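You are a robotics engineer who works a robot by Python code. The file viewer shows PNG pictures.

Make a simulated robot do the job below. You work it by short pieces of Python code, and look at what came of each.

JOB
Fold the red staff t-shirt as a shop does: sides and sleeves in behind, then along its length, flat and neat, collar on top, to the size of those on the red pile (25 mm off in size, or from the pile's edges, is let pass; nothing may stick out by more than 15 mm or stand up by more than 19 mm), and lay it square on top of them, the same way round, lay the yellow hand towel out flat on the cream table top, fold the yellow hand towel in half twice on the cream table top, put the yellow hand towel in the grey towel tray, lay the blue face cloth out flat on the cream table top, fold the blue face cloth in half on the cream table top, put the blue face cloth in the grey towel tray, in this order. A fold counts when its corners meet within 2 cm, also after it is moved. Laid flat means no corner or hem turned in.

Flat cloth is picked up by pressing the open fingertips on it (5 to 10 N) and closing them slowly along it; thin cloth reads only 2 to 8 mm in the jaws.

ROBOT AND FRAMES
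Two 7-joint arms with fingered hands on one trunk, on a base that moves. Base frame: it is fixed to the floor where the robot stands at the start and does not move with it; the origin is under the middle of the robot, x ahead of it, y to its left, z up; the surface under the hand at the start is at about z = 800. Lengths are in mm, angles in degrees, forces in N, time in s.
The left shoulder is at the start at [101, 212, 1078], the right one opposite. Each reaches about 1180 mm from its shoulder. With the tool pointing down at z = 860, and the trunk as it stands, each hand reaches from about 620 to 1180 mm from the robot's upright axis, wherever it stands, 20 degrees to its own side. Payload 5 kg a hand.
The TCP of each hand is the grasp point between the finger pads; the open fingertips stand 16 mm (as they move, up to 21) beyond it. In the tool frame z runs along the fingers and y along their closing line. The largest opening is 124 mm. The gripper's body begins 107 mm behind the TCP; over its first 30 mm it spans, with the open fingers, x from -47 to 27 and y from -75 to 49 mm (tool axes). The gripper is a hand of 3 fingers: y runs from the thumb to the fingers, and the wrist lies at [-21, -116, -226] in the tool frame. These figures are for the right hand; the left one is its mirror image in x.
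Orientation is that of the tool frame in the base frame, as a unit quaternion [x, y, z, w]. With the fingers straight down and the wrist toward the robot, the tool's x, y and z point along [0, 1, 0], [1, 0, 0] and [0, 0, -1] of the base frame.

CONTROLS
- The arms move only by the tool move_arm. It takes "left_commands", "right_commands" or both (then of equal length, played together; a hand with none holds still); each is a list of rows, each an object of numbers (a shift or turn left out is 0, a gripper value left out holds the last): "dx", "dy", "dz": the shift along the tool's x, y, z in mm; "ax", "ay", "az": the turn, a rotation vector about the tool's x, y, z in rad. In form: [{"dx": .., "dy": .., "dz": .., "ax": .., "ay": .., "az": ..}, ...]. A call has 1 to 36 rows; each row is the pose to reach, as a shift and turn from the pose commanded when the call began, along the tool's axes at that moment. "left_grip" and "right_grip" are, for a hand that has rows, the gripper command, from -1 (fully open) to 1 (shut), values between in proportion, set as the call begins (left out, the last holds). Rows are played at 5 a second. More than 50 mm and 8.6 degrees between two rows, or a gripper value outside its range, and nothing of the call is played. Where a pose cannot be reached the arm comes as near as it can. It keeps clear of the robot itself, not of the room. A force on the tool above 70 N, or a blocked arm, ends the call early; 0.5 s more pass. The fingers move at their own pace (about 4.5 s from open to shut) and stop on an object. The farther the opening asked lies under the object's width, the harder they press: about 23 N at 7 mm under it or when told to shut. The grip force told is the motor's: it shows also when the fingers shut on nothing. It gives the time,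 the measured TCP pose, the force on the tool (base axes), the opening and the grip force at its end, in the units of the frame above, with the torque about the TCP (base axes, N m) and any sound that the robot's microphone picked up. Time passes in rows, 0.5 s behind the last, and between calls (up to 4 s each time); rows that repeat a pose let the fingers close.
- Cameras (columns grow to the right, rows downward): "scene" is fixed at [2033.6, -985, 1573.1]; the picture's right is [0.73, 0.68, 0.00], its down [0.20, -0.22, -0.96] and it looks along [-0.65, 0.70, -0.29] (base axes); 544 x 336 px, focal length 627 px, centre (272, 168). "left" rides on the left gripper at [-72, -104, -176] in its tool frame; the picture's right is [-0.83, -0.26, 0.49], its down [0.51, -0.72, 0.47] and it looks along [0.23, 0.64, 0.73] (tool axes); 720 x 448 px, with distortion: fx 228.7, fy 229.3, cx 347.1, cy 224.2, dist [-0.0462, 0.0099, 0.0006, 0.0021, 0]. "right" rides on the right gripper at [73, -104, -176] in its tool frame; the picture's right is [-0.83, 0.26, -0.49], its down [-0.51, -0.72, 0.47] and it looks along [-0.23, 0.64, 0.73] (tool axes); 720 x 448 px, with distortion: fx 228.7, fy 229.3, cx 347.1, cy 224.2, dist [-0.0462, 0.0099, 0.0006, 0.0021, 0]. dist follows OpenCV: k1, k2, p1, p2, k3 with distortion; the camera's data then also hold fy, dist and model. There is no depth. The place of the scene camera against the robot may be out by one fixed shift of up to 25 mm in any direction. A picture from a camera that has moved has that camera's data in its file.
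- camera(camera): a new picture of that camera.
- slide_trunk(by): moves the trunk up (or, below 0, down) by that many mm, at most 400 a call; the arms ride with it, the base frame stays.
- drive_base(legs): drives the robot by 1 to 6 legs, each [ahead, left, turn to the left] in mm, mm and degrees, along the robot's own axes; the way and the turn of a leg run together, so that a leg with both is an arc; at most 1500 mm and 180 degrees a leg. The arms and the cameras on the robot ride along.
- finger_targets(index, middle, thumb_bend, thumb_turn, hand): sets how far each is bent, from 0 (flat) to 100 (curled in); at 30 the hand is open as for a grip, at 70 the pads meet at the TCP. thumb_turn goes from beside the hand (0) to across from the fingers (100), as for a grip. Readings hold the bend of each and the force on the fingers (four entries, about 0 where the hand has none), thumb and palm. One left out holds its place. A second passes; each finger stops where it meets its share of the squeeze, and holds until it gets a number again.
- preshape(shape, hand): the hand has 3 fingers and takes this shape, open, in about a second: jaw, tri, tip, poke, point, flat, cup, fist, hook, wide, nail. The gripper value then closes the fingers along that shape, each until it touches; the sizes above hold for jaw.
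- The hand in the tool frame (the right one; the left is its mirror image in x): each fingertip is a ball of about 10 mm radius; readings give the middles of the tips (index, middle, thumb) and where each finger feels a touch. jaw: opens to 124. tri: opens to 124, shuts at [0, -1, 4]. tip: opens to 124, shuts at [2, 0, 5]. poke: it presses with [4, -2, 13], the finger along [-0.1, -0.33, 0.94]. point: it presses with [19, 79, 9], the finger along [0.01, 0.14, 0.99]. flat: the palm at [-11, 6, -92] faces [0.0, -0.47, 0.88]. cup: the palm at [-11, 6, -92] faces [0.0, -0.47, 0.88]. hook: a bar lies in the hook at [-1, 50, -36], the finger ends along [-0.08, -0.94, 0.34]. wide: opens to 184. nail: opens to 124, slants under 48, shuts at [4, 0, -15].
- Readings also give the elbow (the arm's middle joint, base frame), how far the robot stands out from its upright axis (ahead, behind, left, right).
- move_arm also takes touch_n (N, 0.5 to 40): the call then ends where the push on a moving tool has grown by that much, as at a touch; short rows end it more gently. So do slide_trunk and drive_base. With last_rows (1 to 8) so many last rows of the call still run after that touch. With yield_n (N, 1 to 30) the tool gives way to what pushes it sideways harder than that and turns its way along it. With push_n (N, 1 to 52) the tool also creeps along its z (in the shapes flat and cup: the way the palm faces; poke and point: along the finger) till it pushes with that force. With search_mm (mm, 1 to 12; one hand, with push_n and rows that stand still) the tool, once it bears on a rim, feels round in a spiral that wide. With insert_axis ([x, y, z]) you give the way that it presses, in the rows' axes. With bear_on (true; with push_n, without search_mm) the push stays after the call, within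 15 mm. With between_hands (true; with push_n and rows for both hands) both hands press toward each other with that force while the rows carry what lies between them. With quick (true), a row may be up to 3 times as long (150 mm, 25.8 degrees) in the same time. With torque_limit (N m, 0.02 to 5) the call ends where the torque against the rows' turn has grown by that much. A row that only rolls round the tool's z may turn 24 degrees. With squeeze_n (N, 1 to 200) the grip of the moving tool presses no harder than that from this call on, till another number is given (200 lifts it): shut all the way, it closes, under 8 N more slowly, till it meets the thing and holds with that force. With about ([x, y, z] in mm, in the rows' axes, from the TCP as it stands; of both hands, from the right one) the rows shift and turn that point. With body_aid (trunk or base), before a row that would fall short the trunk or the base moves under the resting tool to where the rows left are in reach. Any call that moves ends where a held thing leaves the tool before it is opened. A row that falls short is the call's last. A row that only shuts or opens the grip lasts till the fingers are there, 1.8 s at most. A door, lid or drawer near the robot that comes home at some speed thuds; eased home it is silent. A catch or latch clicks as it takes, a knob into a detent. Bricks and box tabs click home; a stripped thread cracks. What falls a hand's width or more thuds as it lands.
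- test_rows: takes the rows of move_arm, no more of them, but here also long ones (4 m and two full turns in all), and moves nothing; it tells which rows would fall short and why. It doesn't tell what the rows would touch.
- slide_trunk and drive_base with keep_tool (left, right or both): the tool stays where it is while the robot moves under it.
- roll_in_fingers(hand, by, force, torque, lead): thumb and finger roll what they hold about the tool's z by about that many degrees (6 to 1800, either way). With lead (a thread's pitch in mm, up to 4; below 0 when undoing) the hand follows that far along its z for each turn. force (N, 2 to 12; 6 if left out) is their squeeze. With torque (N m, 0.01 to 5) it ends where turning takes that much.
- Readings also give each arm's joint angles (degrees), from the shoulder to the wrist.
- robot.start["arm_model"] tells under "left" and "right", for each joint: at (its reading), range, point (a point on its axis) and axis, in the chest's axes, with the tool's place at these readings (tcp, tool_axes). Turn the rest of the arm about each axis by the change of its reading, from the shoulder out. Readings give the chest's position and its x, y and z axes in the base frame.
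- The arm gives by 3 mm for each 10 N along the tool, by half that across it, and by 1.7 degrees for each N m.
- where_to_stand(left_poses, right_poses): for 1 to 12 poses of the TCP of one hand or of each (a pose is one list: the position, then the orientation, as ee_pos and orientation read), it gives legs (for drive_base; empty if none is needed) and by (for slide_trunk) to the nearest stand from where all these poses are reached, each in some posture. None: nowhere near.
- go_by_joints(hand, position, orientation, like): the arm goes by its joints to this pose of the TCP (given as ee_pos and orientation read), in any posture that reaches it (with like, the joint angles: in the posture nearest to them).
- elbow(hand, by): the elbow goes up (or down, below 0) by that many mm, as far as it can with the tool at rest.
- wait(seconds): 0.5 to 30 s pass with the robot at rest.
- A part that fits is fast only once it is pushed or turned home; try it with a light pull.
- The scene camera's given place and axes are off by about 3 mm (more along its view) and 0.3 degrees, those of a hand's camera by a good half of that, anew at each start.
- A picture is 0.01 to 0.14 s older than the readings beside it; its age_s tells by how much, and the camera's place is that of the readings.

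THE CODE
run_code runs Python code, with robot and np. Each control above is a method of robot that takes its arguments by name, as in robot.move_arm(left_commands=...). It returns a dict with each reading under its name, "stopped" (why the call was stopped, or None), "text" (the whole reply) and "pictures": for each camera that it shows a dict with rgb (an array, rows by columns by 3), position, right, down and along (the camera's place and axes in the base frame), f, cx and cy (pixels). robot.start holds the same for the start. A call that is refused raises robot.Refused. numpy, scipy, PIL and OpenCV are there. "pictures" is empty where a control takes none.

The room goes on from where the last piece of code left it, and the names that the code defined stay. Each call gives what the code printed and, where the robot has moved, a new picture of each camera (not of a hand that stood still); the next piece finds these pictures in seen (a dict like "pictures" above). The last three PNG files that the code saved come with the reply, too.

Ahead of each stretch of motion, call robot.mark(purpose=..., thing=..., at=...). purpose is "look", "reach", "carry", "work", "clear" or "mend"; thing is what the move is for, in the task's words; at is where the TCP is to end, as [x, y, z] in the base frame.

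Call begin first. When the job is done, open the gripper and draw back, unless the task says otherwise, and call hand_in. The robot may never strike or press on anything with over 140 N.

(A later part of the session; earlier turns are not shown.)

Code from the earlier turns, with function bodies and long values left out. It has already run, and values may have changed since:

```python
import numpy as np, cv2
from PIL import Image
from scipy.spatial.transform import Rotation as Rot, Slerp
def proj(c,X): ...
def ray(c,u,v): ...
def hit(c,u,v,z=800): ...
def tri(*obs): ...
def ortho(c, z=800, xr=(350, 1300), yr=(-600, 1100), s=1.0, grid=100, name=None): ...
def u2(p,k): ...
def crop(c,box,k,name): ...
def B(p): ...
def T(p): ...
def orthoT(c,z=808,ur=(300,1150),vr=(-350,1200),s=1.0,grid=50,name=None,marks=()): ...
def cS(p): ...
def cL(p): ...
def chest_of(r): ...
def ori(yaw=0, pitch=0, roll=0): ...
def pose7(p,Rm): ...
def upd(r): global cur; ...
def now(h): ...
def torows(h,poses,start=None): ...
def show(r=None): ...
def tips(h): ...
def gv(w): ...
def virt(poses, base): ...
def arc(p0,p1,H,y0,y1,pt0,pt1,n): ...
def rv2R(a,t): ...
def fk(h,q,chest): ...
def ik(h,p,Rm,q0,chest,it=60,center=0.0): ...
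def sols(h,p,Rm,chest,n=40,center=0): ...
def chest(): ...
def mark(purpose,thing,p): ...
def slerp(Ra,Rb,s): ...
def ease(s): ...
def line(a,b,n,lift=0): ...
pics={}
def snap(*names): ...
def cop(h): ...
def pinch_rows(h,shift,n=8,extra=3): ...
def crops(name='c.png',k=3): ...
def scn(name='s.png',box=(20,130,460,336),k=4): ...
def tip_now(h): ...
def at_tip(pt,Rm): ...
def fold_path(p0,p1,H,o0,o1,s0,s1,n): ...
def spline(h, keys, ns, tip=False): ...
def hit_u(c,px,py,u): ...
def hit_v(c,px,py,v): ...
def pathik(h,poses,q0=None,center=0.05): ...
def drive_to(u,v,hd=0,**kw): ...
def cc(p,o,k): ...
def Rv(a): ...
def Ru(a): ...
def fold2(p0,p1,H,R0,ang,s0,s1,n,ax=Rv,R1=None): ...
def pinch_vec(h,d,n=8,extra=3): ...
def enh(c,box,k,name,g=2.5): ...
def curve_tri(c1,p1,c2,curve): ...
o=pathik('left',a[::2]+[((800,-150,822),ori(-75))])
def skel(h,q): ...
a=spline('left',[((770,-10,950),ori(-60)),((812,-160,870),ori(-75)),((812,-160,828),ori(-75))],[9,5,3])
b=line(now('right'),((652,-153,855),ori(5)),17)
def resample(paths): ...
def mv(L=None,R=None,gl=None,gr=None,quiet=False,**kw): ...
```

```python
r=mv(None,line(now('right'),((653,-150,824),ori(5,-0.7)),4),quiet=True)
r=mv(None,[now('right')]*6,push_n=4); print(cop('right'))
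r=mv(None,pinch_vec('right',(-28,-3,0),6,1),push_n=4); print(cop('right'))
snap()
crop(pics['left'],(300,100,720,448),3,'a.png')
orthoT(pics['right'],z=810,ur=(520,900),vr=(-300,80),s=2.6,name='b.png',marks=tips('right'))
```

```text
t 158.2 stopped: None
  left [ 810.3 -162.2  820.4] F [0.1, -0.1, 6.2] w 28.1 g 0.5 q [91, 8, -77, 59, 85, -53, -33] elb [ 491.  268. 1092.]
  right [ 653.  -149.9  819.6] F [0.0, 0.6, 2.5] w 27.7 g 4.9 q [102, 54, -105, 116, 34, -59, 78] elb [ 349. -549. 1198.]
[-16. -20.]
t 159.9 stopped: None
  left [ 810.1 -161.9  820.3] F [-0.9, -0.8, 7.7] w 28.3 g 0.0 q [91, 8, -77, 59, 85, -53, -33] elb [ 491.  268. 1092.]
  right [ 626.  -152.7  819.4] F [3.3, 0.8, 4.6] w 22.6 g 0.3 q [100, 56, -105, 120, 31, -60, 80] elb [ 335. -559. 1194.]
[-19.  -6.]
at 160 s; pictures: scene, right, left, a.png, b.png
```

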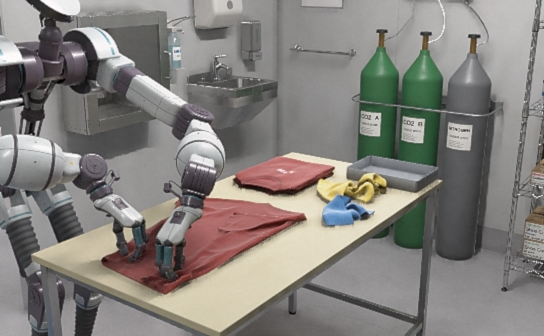

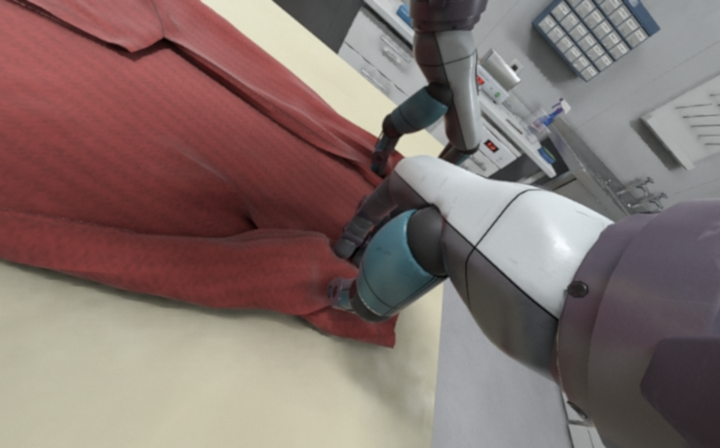

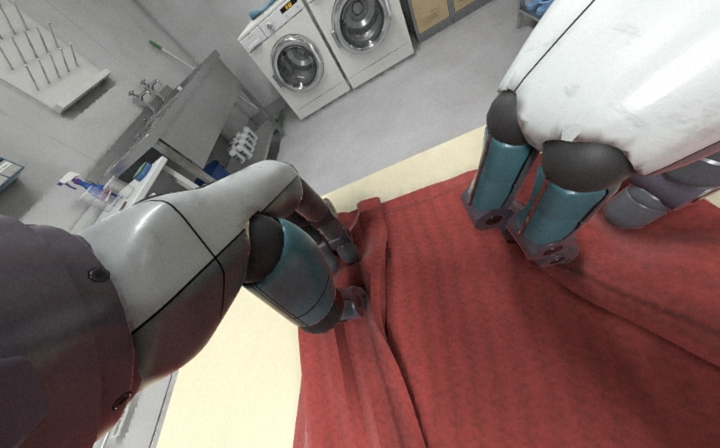

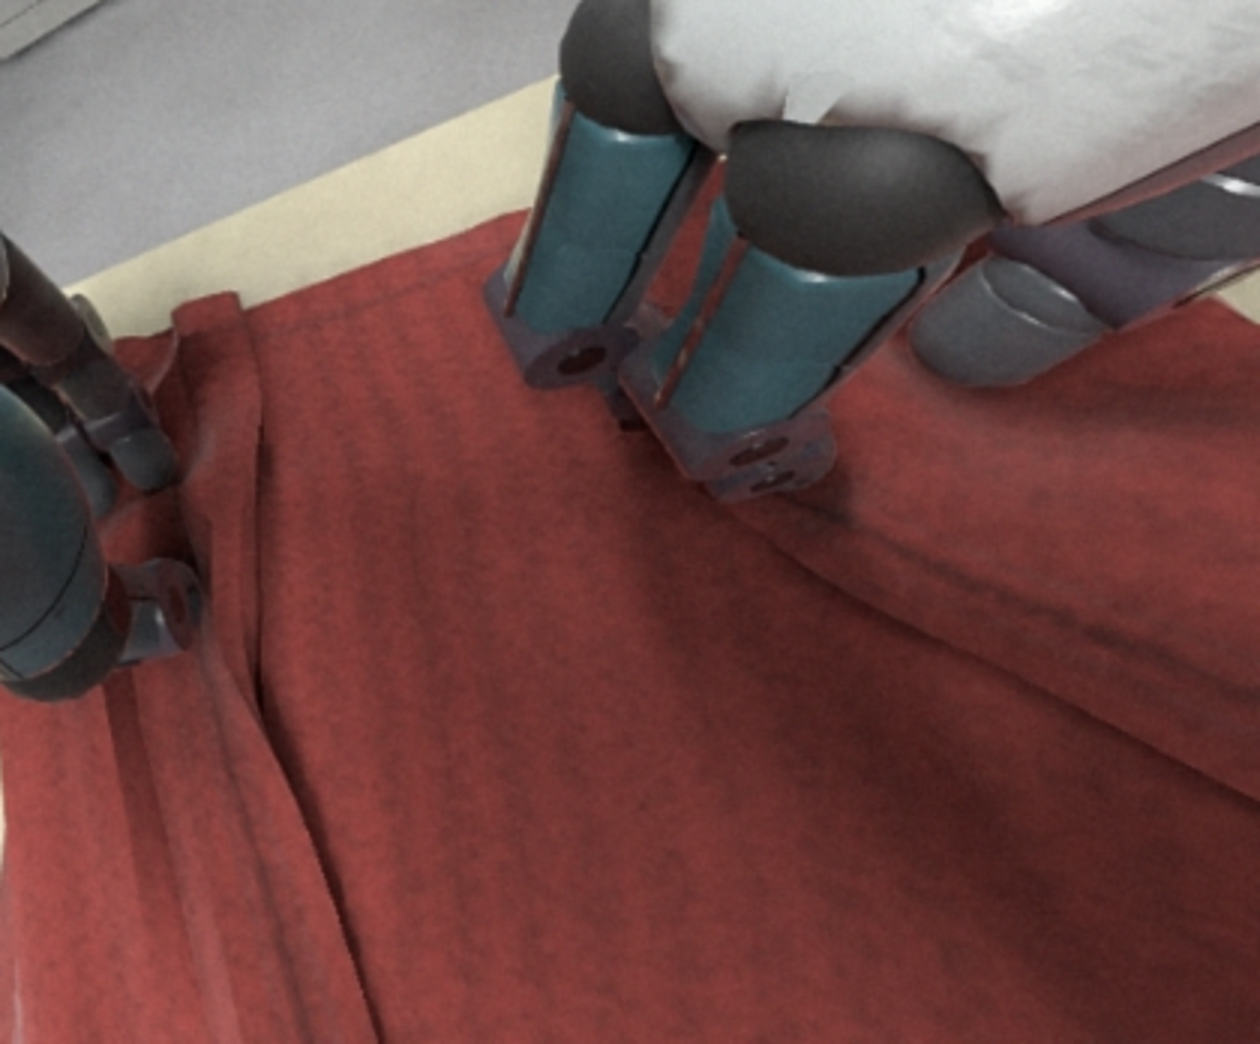

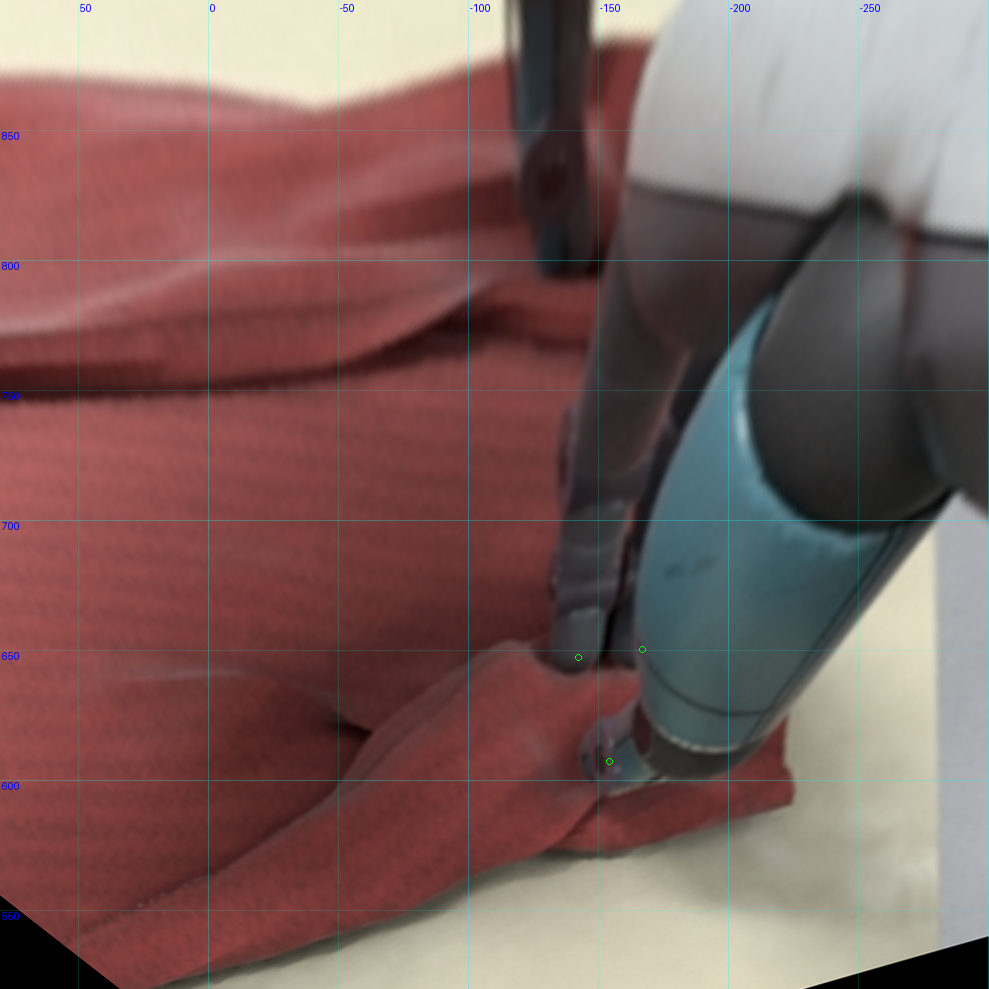

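```python
r=mv(None,pinch_vec('right',(-12,-1,0),5,3),None,1,push_n=4,quiet=True)
p,Rm=now('right')
r=mv(None,line((p,Rm),(p+[0,-6,35],Rm),4))
snap()
crop(pics['left'],(300,100,720,448),3,'a.png')
crop(pics['scene'],(85,200,215,300),10,'c.png')
```

```text
t 164.3 stopped: None
  left [ 810.3 -161.9  820.3] F [-0.8, -0.5, 7.2] w 28.5 g 0.2 q [91, 8, -77, 59, 85, -53, -33] elb [ 491.  268. 1092.]
  right [ 613.2 -160.2  850.8] F [-0.1, 0.3, 0.5] w 4.9 g 23.4 q [102, 58, -103, 124, 34, -62, 78] elb [ 320. -573. 1206.]
at 164 s; pictures: scene, right, a.png, c.png
```

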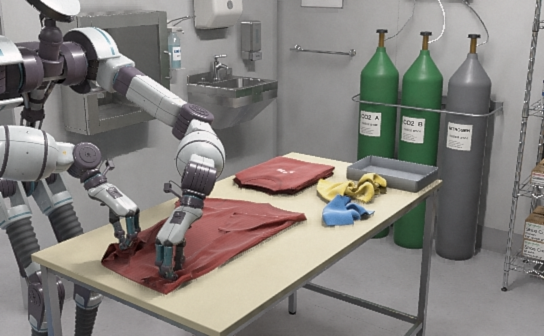

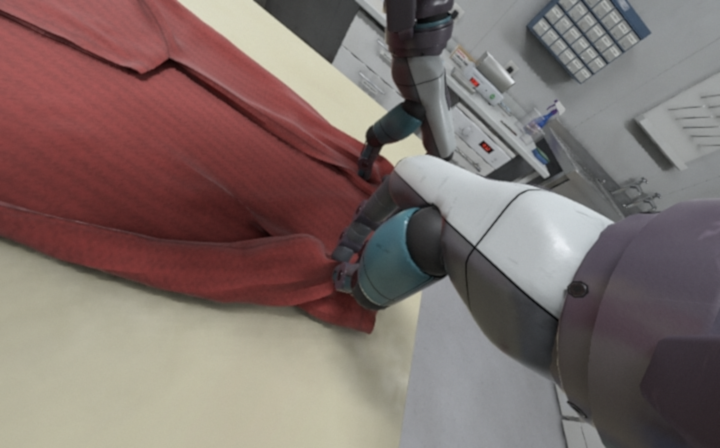

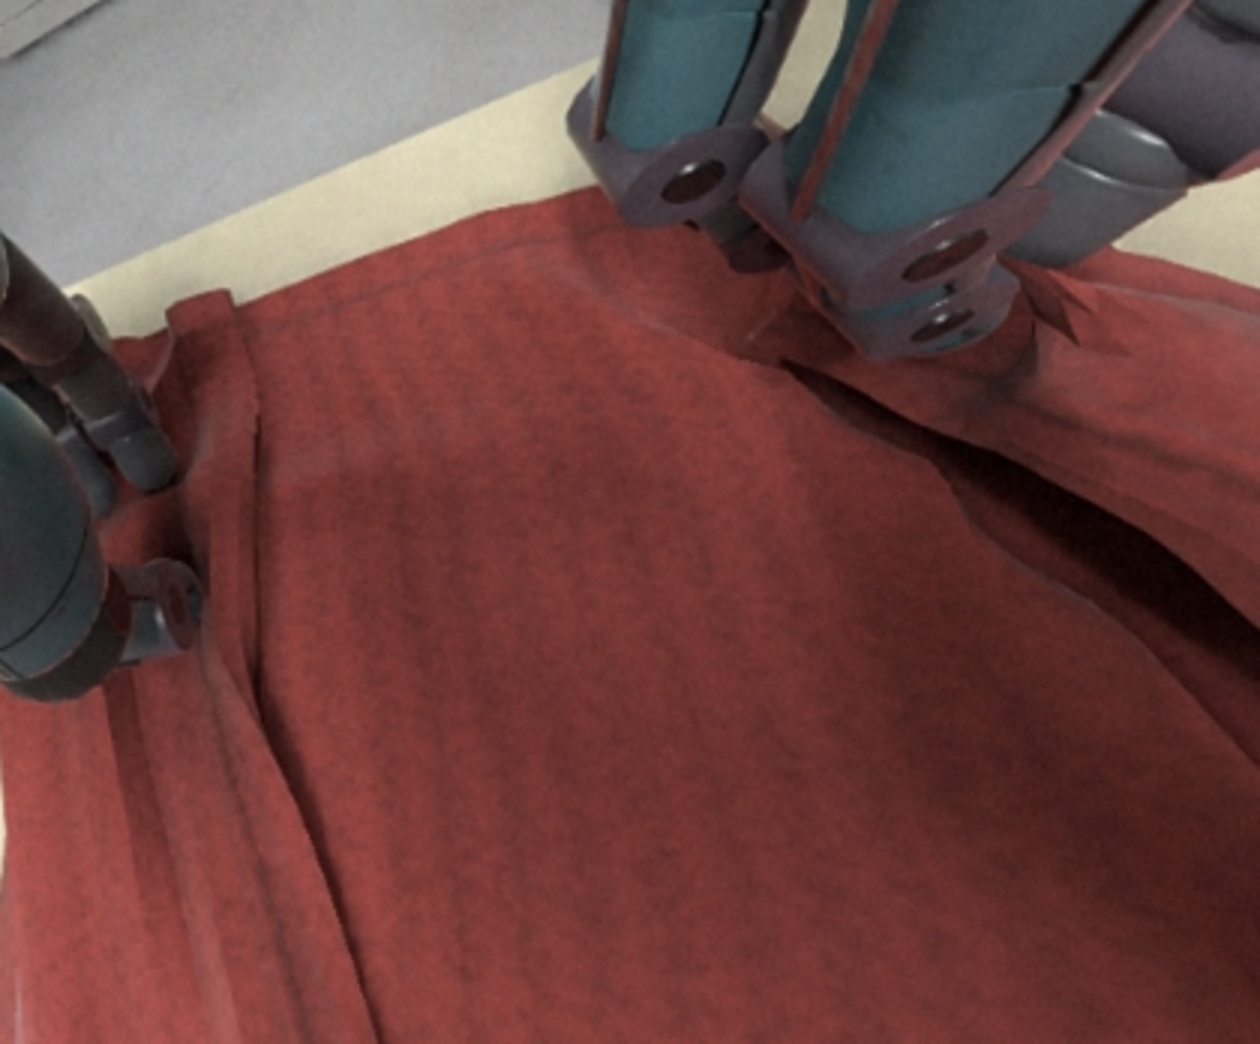

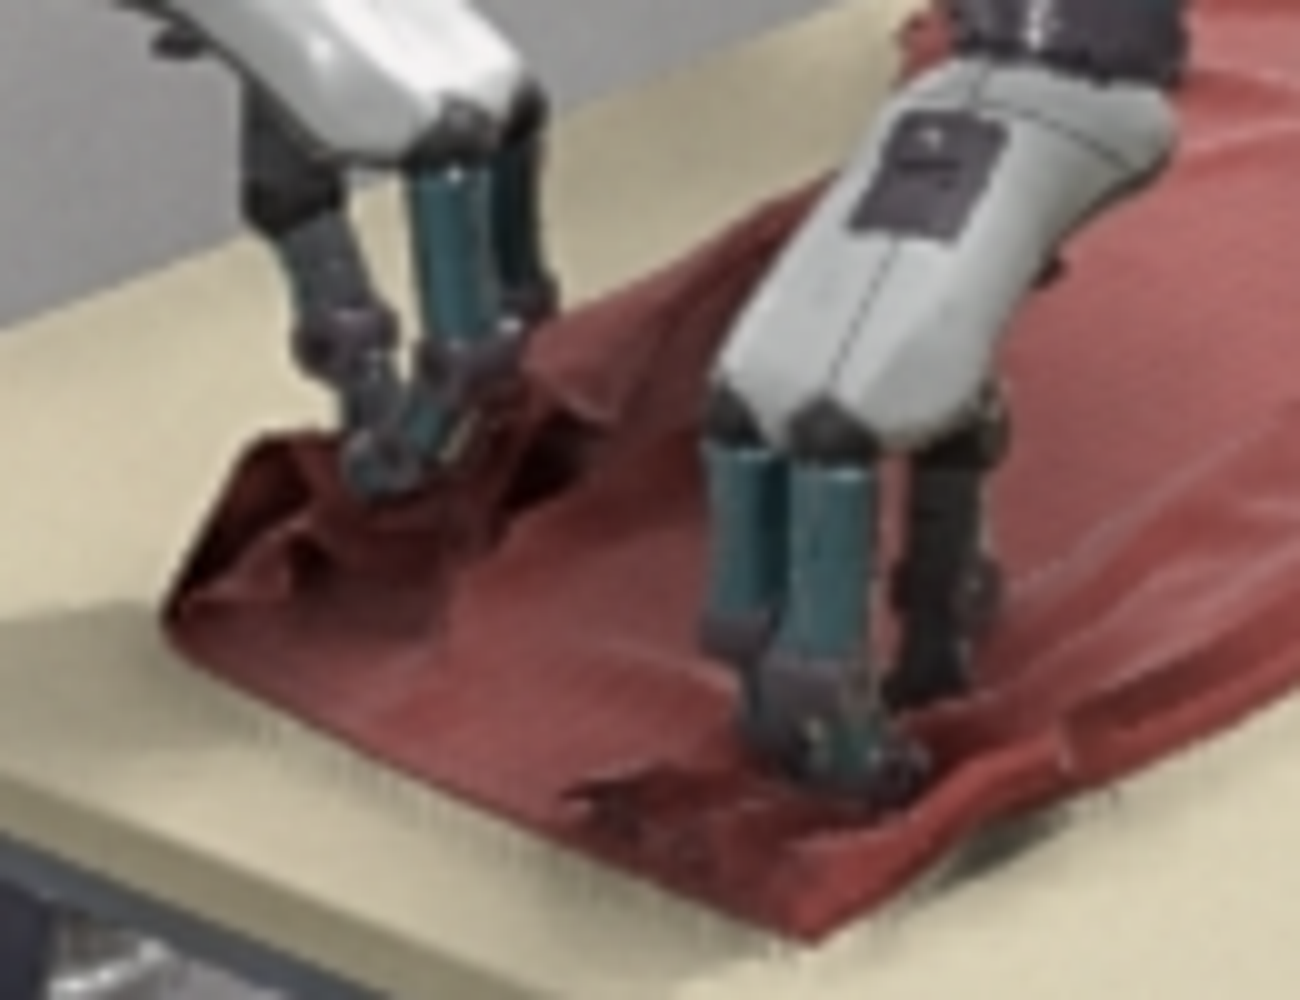

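```python
r=mv(None,spline('right',[((590,-182,868),ori(5)),((556,-195,856),ori(3))],[3,4]),touch_n=2.5)
snap()
crop(pics['left'],(300,100,720,448),3,'a.png')
crop(pics['scene'],(65,190,215,300),9,'c.png')
```

```text
t 167.7 stopped: None
  left [ 810.3 -161.8  820.4] F [-0.8, -0.8, 6.8] w 28.5 g 0.6 q [91, 8, -77, 59, 85, -53, -33] elb [ 491.  268. 1092.]
  right [ 556.2 -194.6  855.9] F [0.4, 0.6, 0.3] w 4.9 g 23.1 q [101, 66, -105, 132, 29, -64, 81] elb [ 266. -606. 1214.]
at 168 s; pictures: scene, right, a.png, c.png
```

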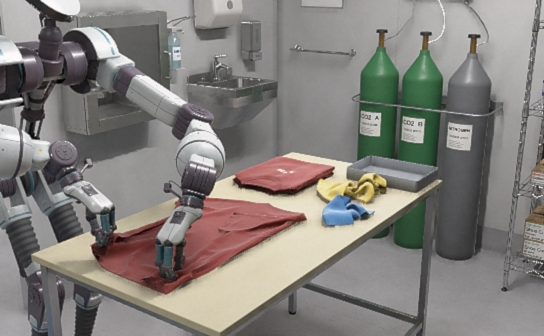

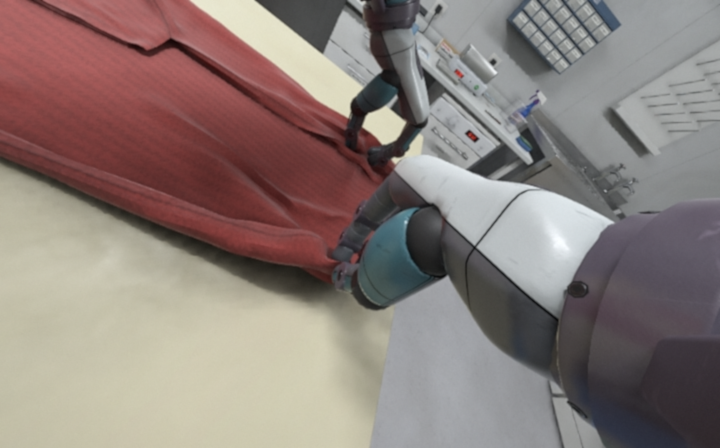

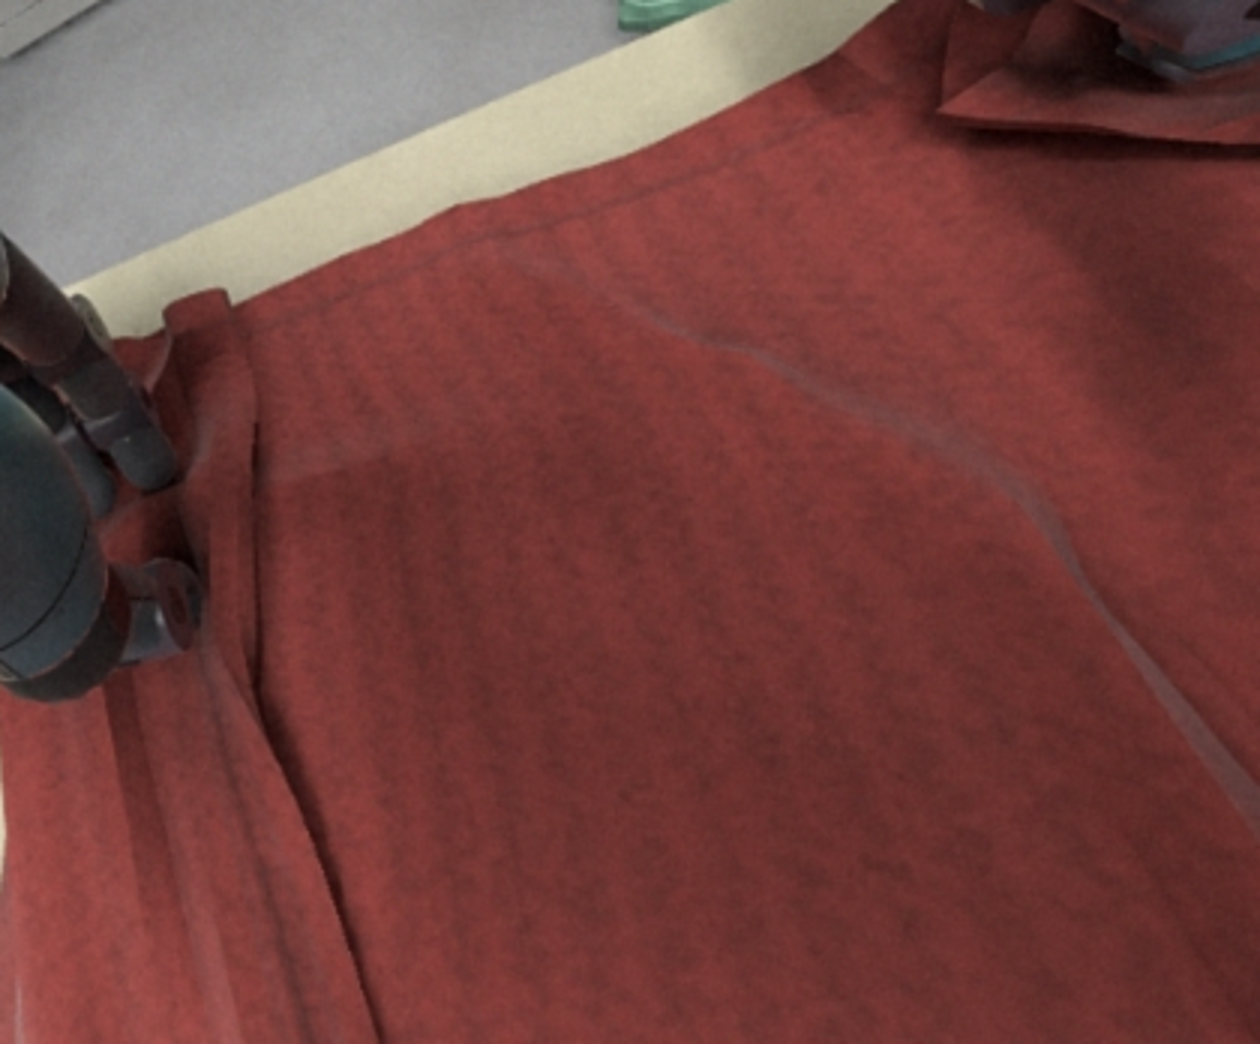

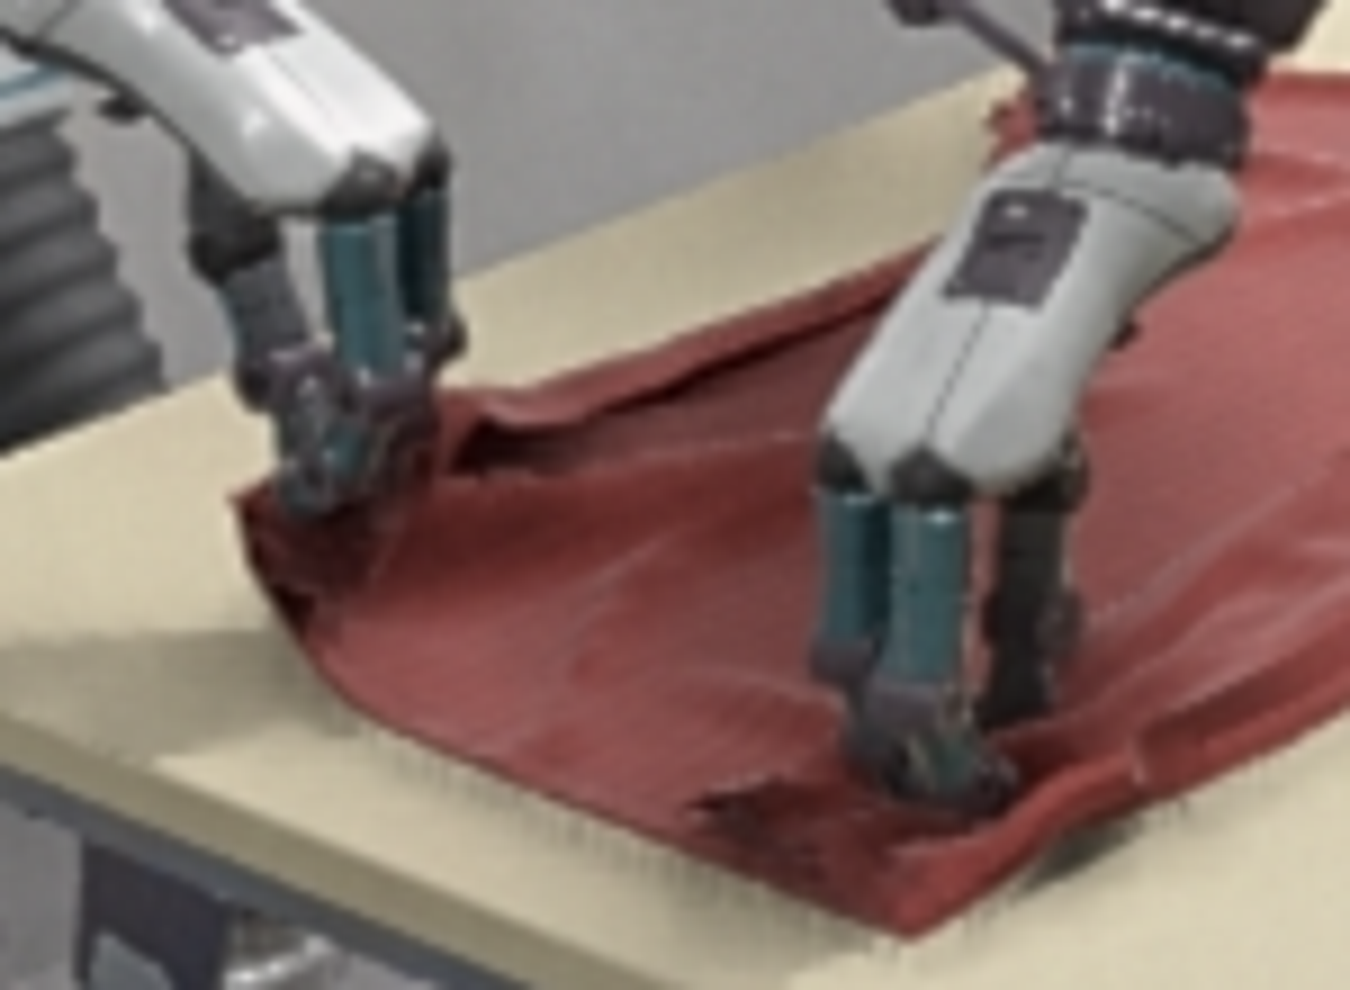

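```python
r=mv(None,line(now('right'),((520,-204,832),ori(0)),8),touch_n=1.8)
p,Rm=now('left')
r=mv(spline('left',[(p+[0,0,25],Rm),((785,-190,880),ori(-45))],[2,5]))
snap()
orthoT(pics['left'],z=812,ur=(480,900),vr=(-300,120),s=2.4,name='a.png',marks=tips('left'))
orthoT(pics['right'],z=810,ur=(430,900),vr=(-300,250),s=2.2,name='b.png',marks=tips('right'))
crop(pics['scene'],(65,190,235,300),8,'c.png')
```

```text
t 170.5 stopped: None
  left [ 810.3 -161.8  820.3] F [-1.2, -0.9, 7.7] w 28.5 g 0.4 q [91, 8, -77, 59, 85, -53, -33] elb [ 491.  268. 1092.]
  right [ 520.2 -204.   831.3] F [0.9, 1.0, 0.3] w 4.9 g 22.7 q [96, 68, -105, 135, 23, -66, 86] elb [ 246. -614. 1201.]
t 171.5 stopped: stopped in row 4 (left hand): the held thing left the tool; the commanded pose is now the measured one
  left [ 806.1 -166.   852. ] F [0.1, -0.3, -0.4] w 32.7 g 0.0 q [92, 10, -78, 64, 80, -53, -21] elb [ 495.  283. 1106.]
  right [ 520.2 -203.9  831.4] F [0.6, 0.8, 0.4] w 4.9 g 23.2 q [96, 68, -105, 135, 23, -66, 86] elb [ 247. -614. 1200.]
!! stopped in row 4 (left hand): the held thing left the tool; the commanded pose is now the measured one []
at 172 s; pictures: scene, right, left, a.png, b.png, c.png
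```

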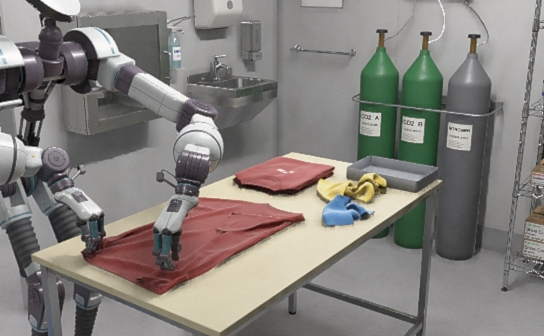

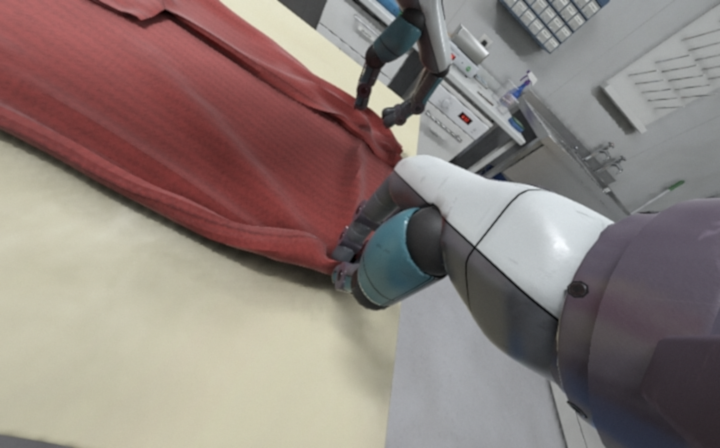

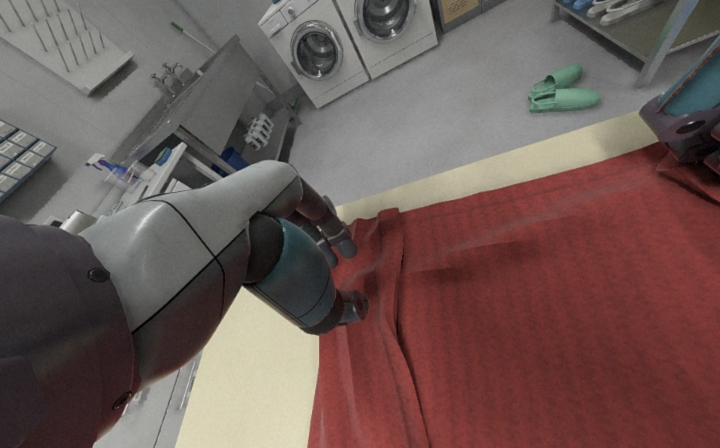

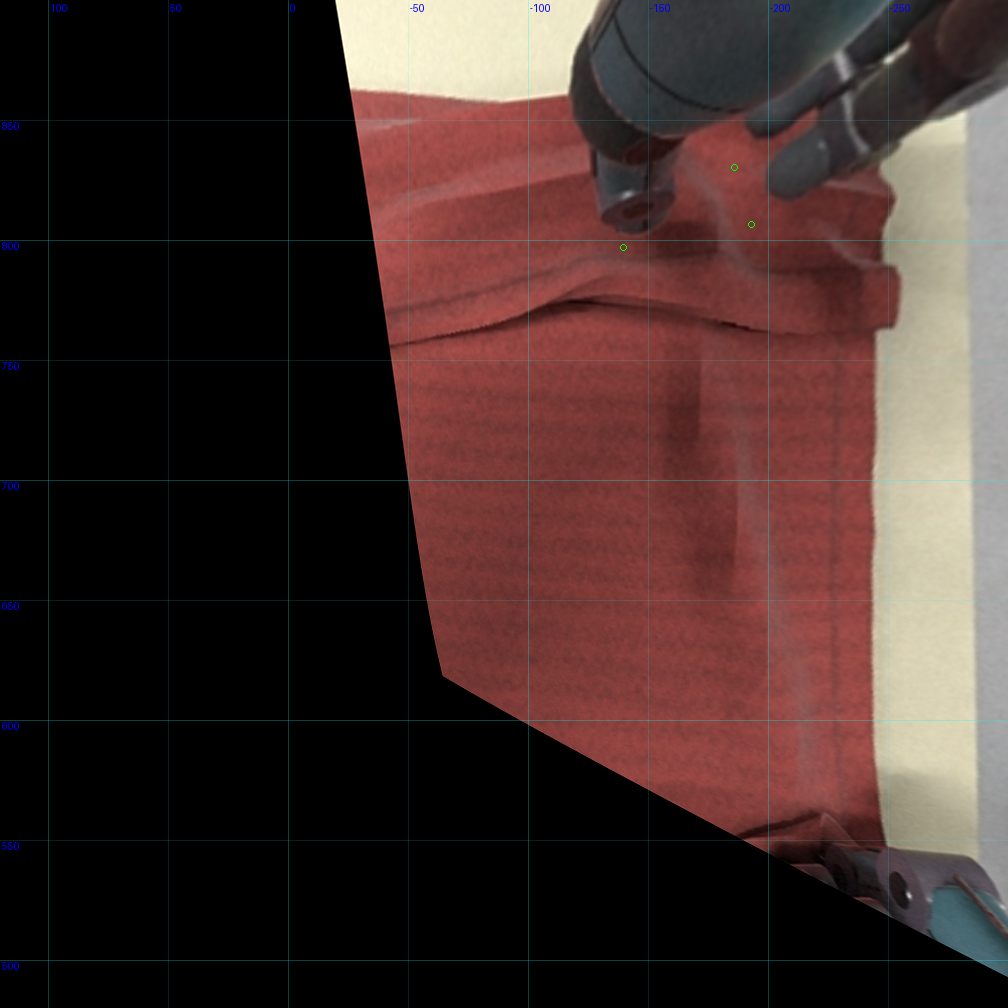

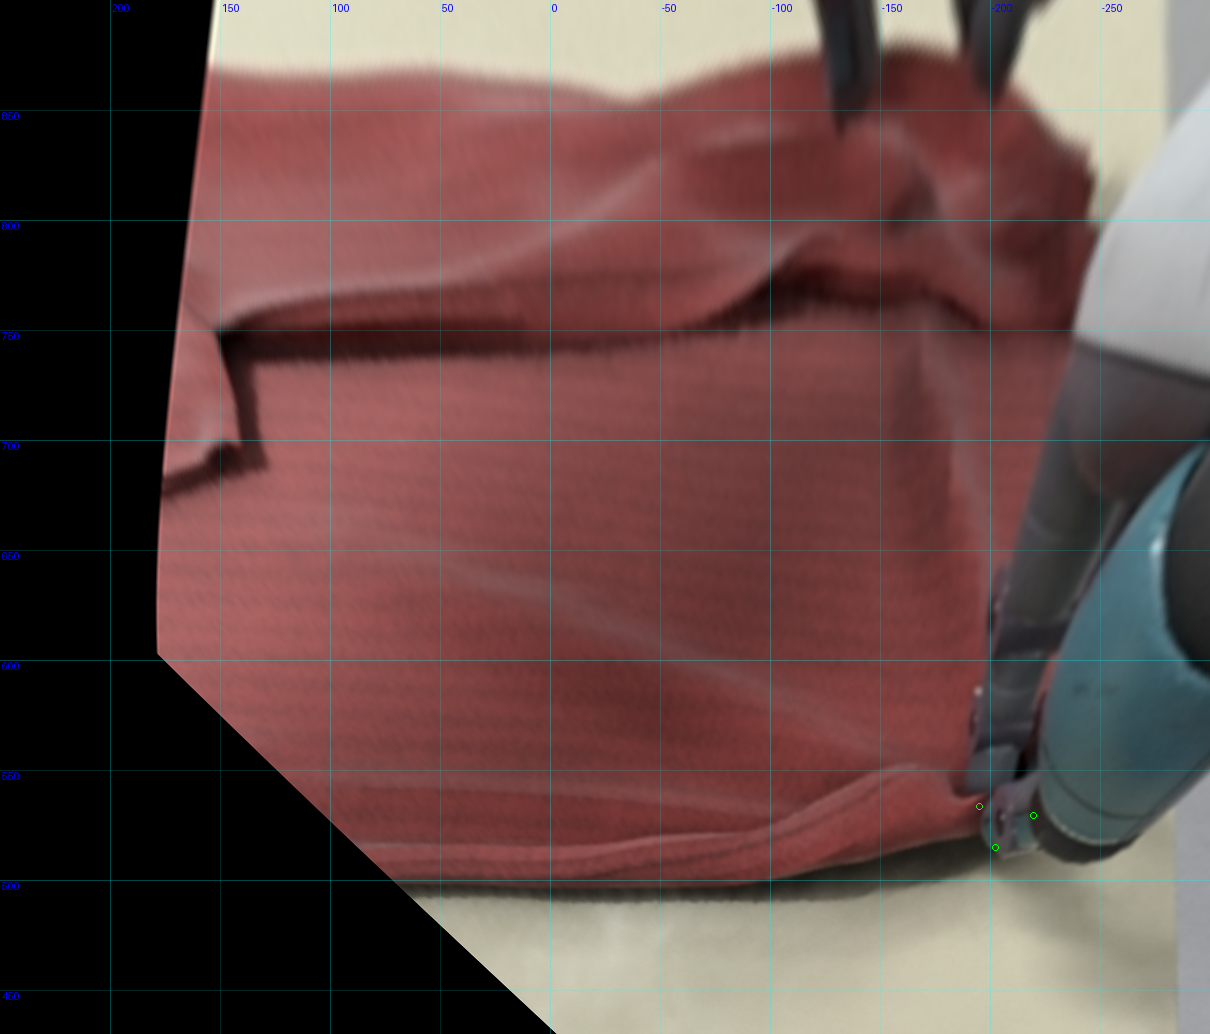

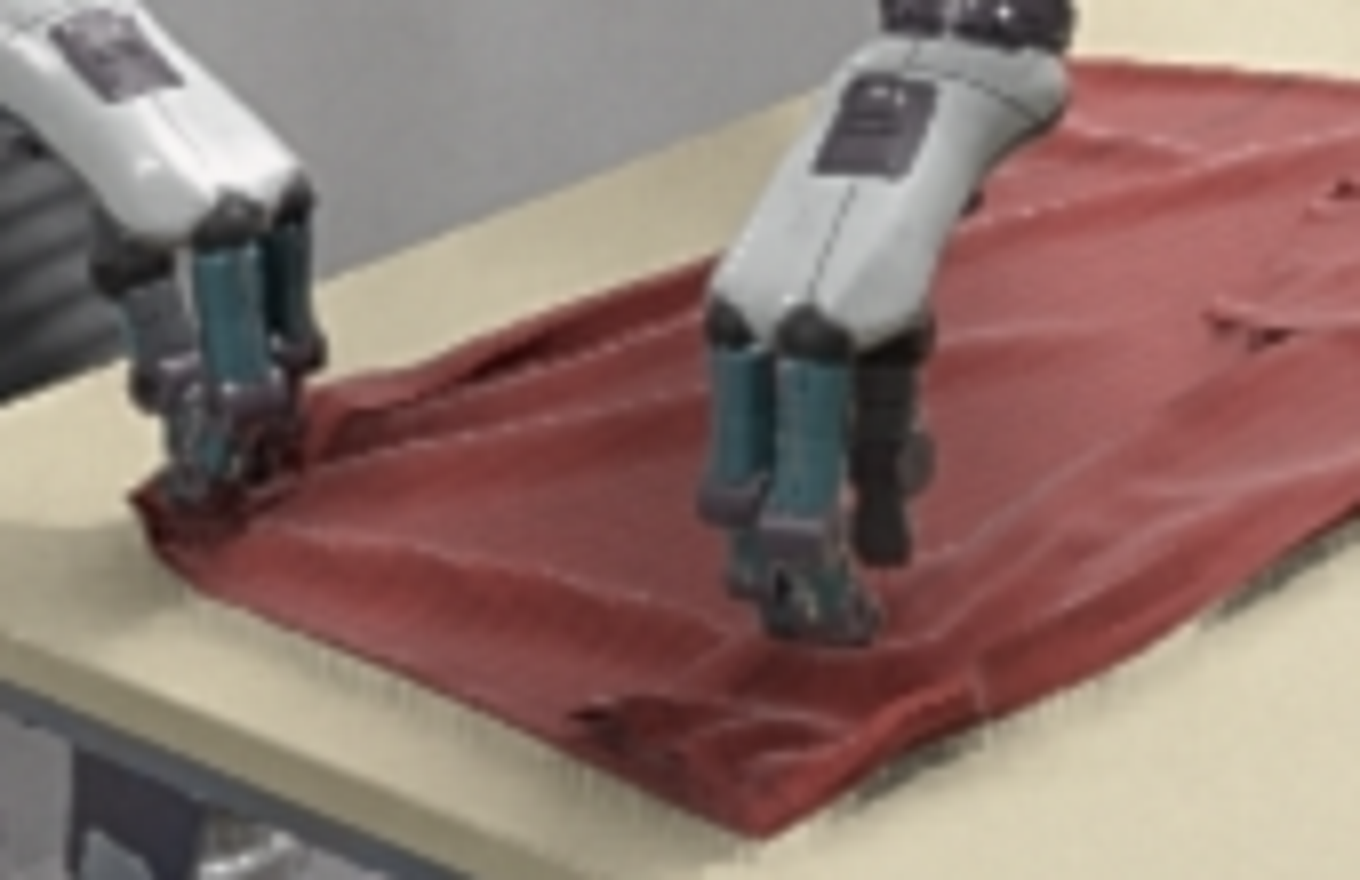

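```python
snap(); show()
orthoT(pics['scene'],809,(330,1100),(-330,620),1.4,name='o.png')
scn('s.png')
I=Image.new('RGB',(1440,448)); I.paste(Image.fromarray(pics['left']['rgb']),(0,0)); I.paste(Image.fromarray(pics['right']['rgb']),(720,0)); I.save('h.png')
```

```text
t 171.5 stopped: stopped in row 4 (left hand): the held thing left the tool; the commanded pose is now the measured one
  left [ 806.1 -166.   852. ] F [0.1, -0.3, -0.4] w 32.7 g 0.0 q [92, 10, -78, 64, 80, -53, -21] elb [ 495.  283. 1106.]
  right [ 520.2 -203.9  831.4] F [0.6, 0.8, 0.4] w 4.9 g 23.2 q [96, 68, -105, 135, 23, -66, 86] elb [ 247. -614. 1200.]
at 172 s; pictures: o.png, s.png, h.png
```

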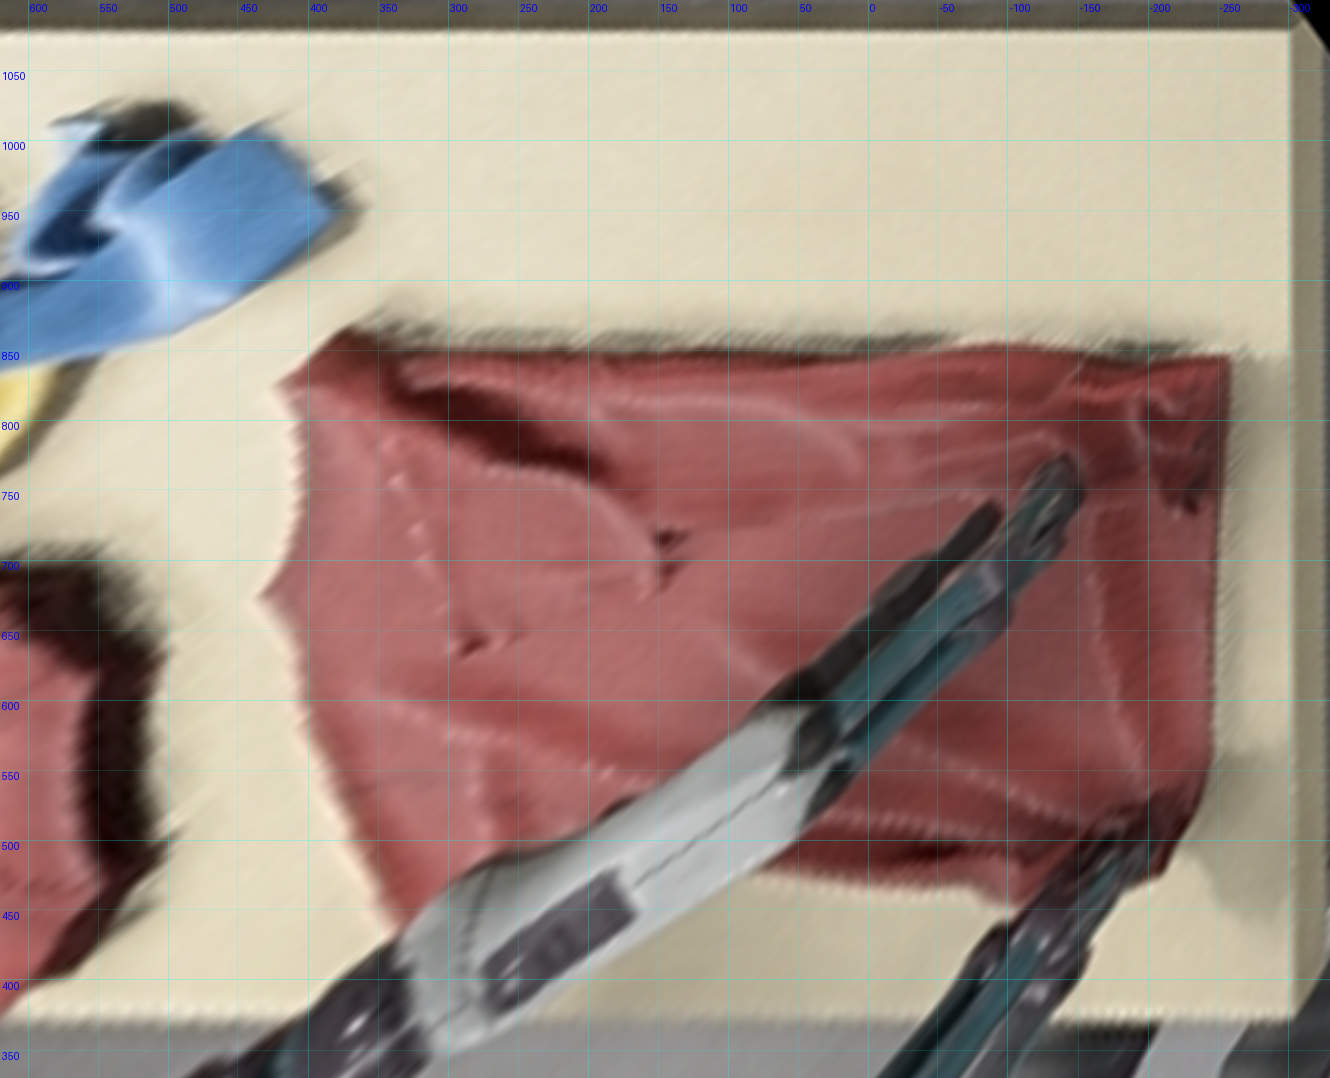

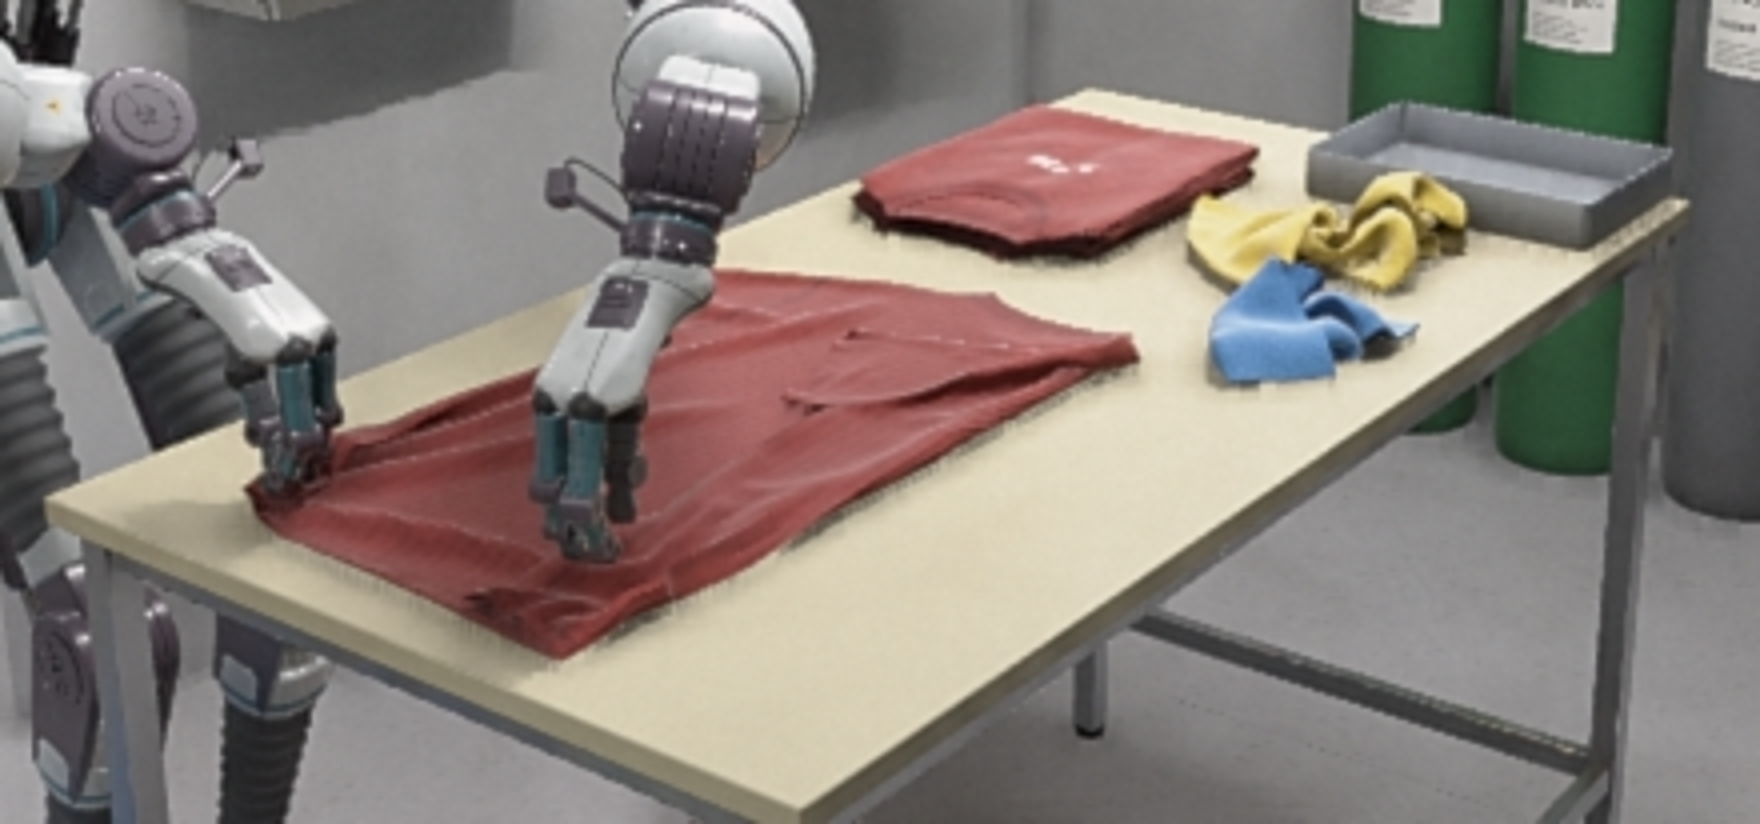

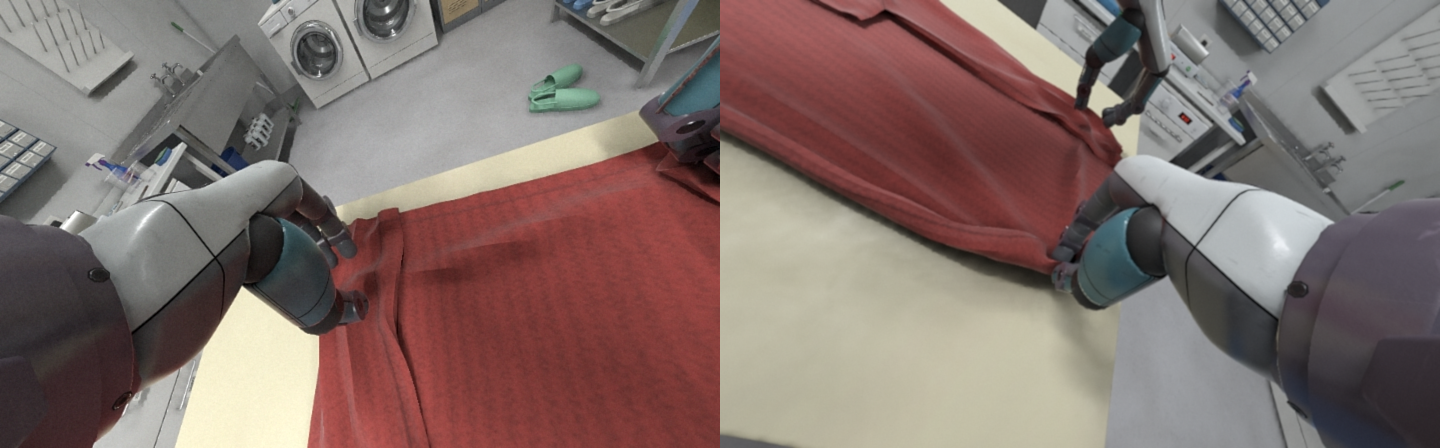

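```python
crop(pics['left'],(280,130,720,448),3,'a.png')
crop(pics['right'],(0,0,440,330),3,'b.png')
orthoT(pics['left'],809,(450,900),(-300,0),2.5,name='o.png')
print(tips('left'),tips('right'))
```

```text
[[ 806.64891646 -193.21783647  846.75914555]
 [ 830.11806903 -186.06692023  846.70191938]
 [ 797.07340557 -139.66438178  847.75768567]] [[ 533.29150937 -195.28131494  826.7       ]
 [ 529.16158297 -219.65966     828.9       ]
 [ 514.85181662 -202.68318843  830.4       ]]
at 172 s; pictures: a.png, b.png, o.png
```

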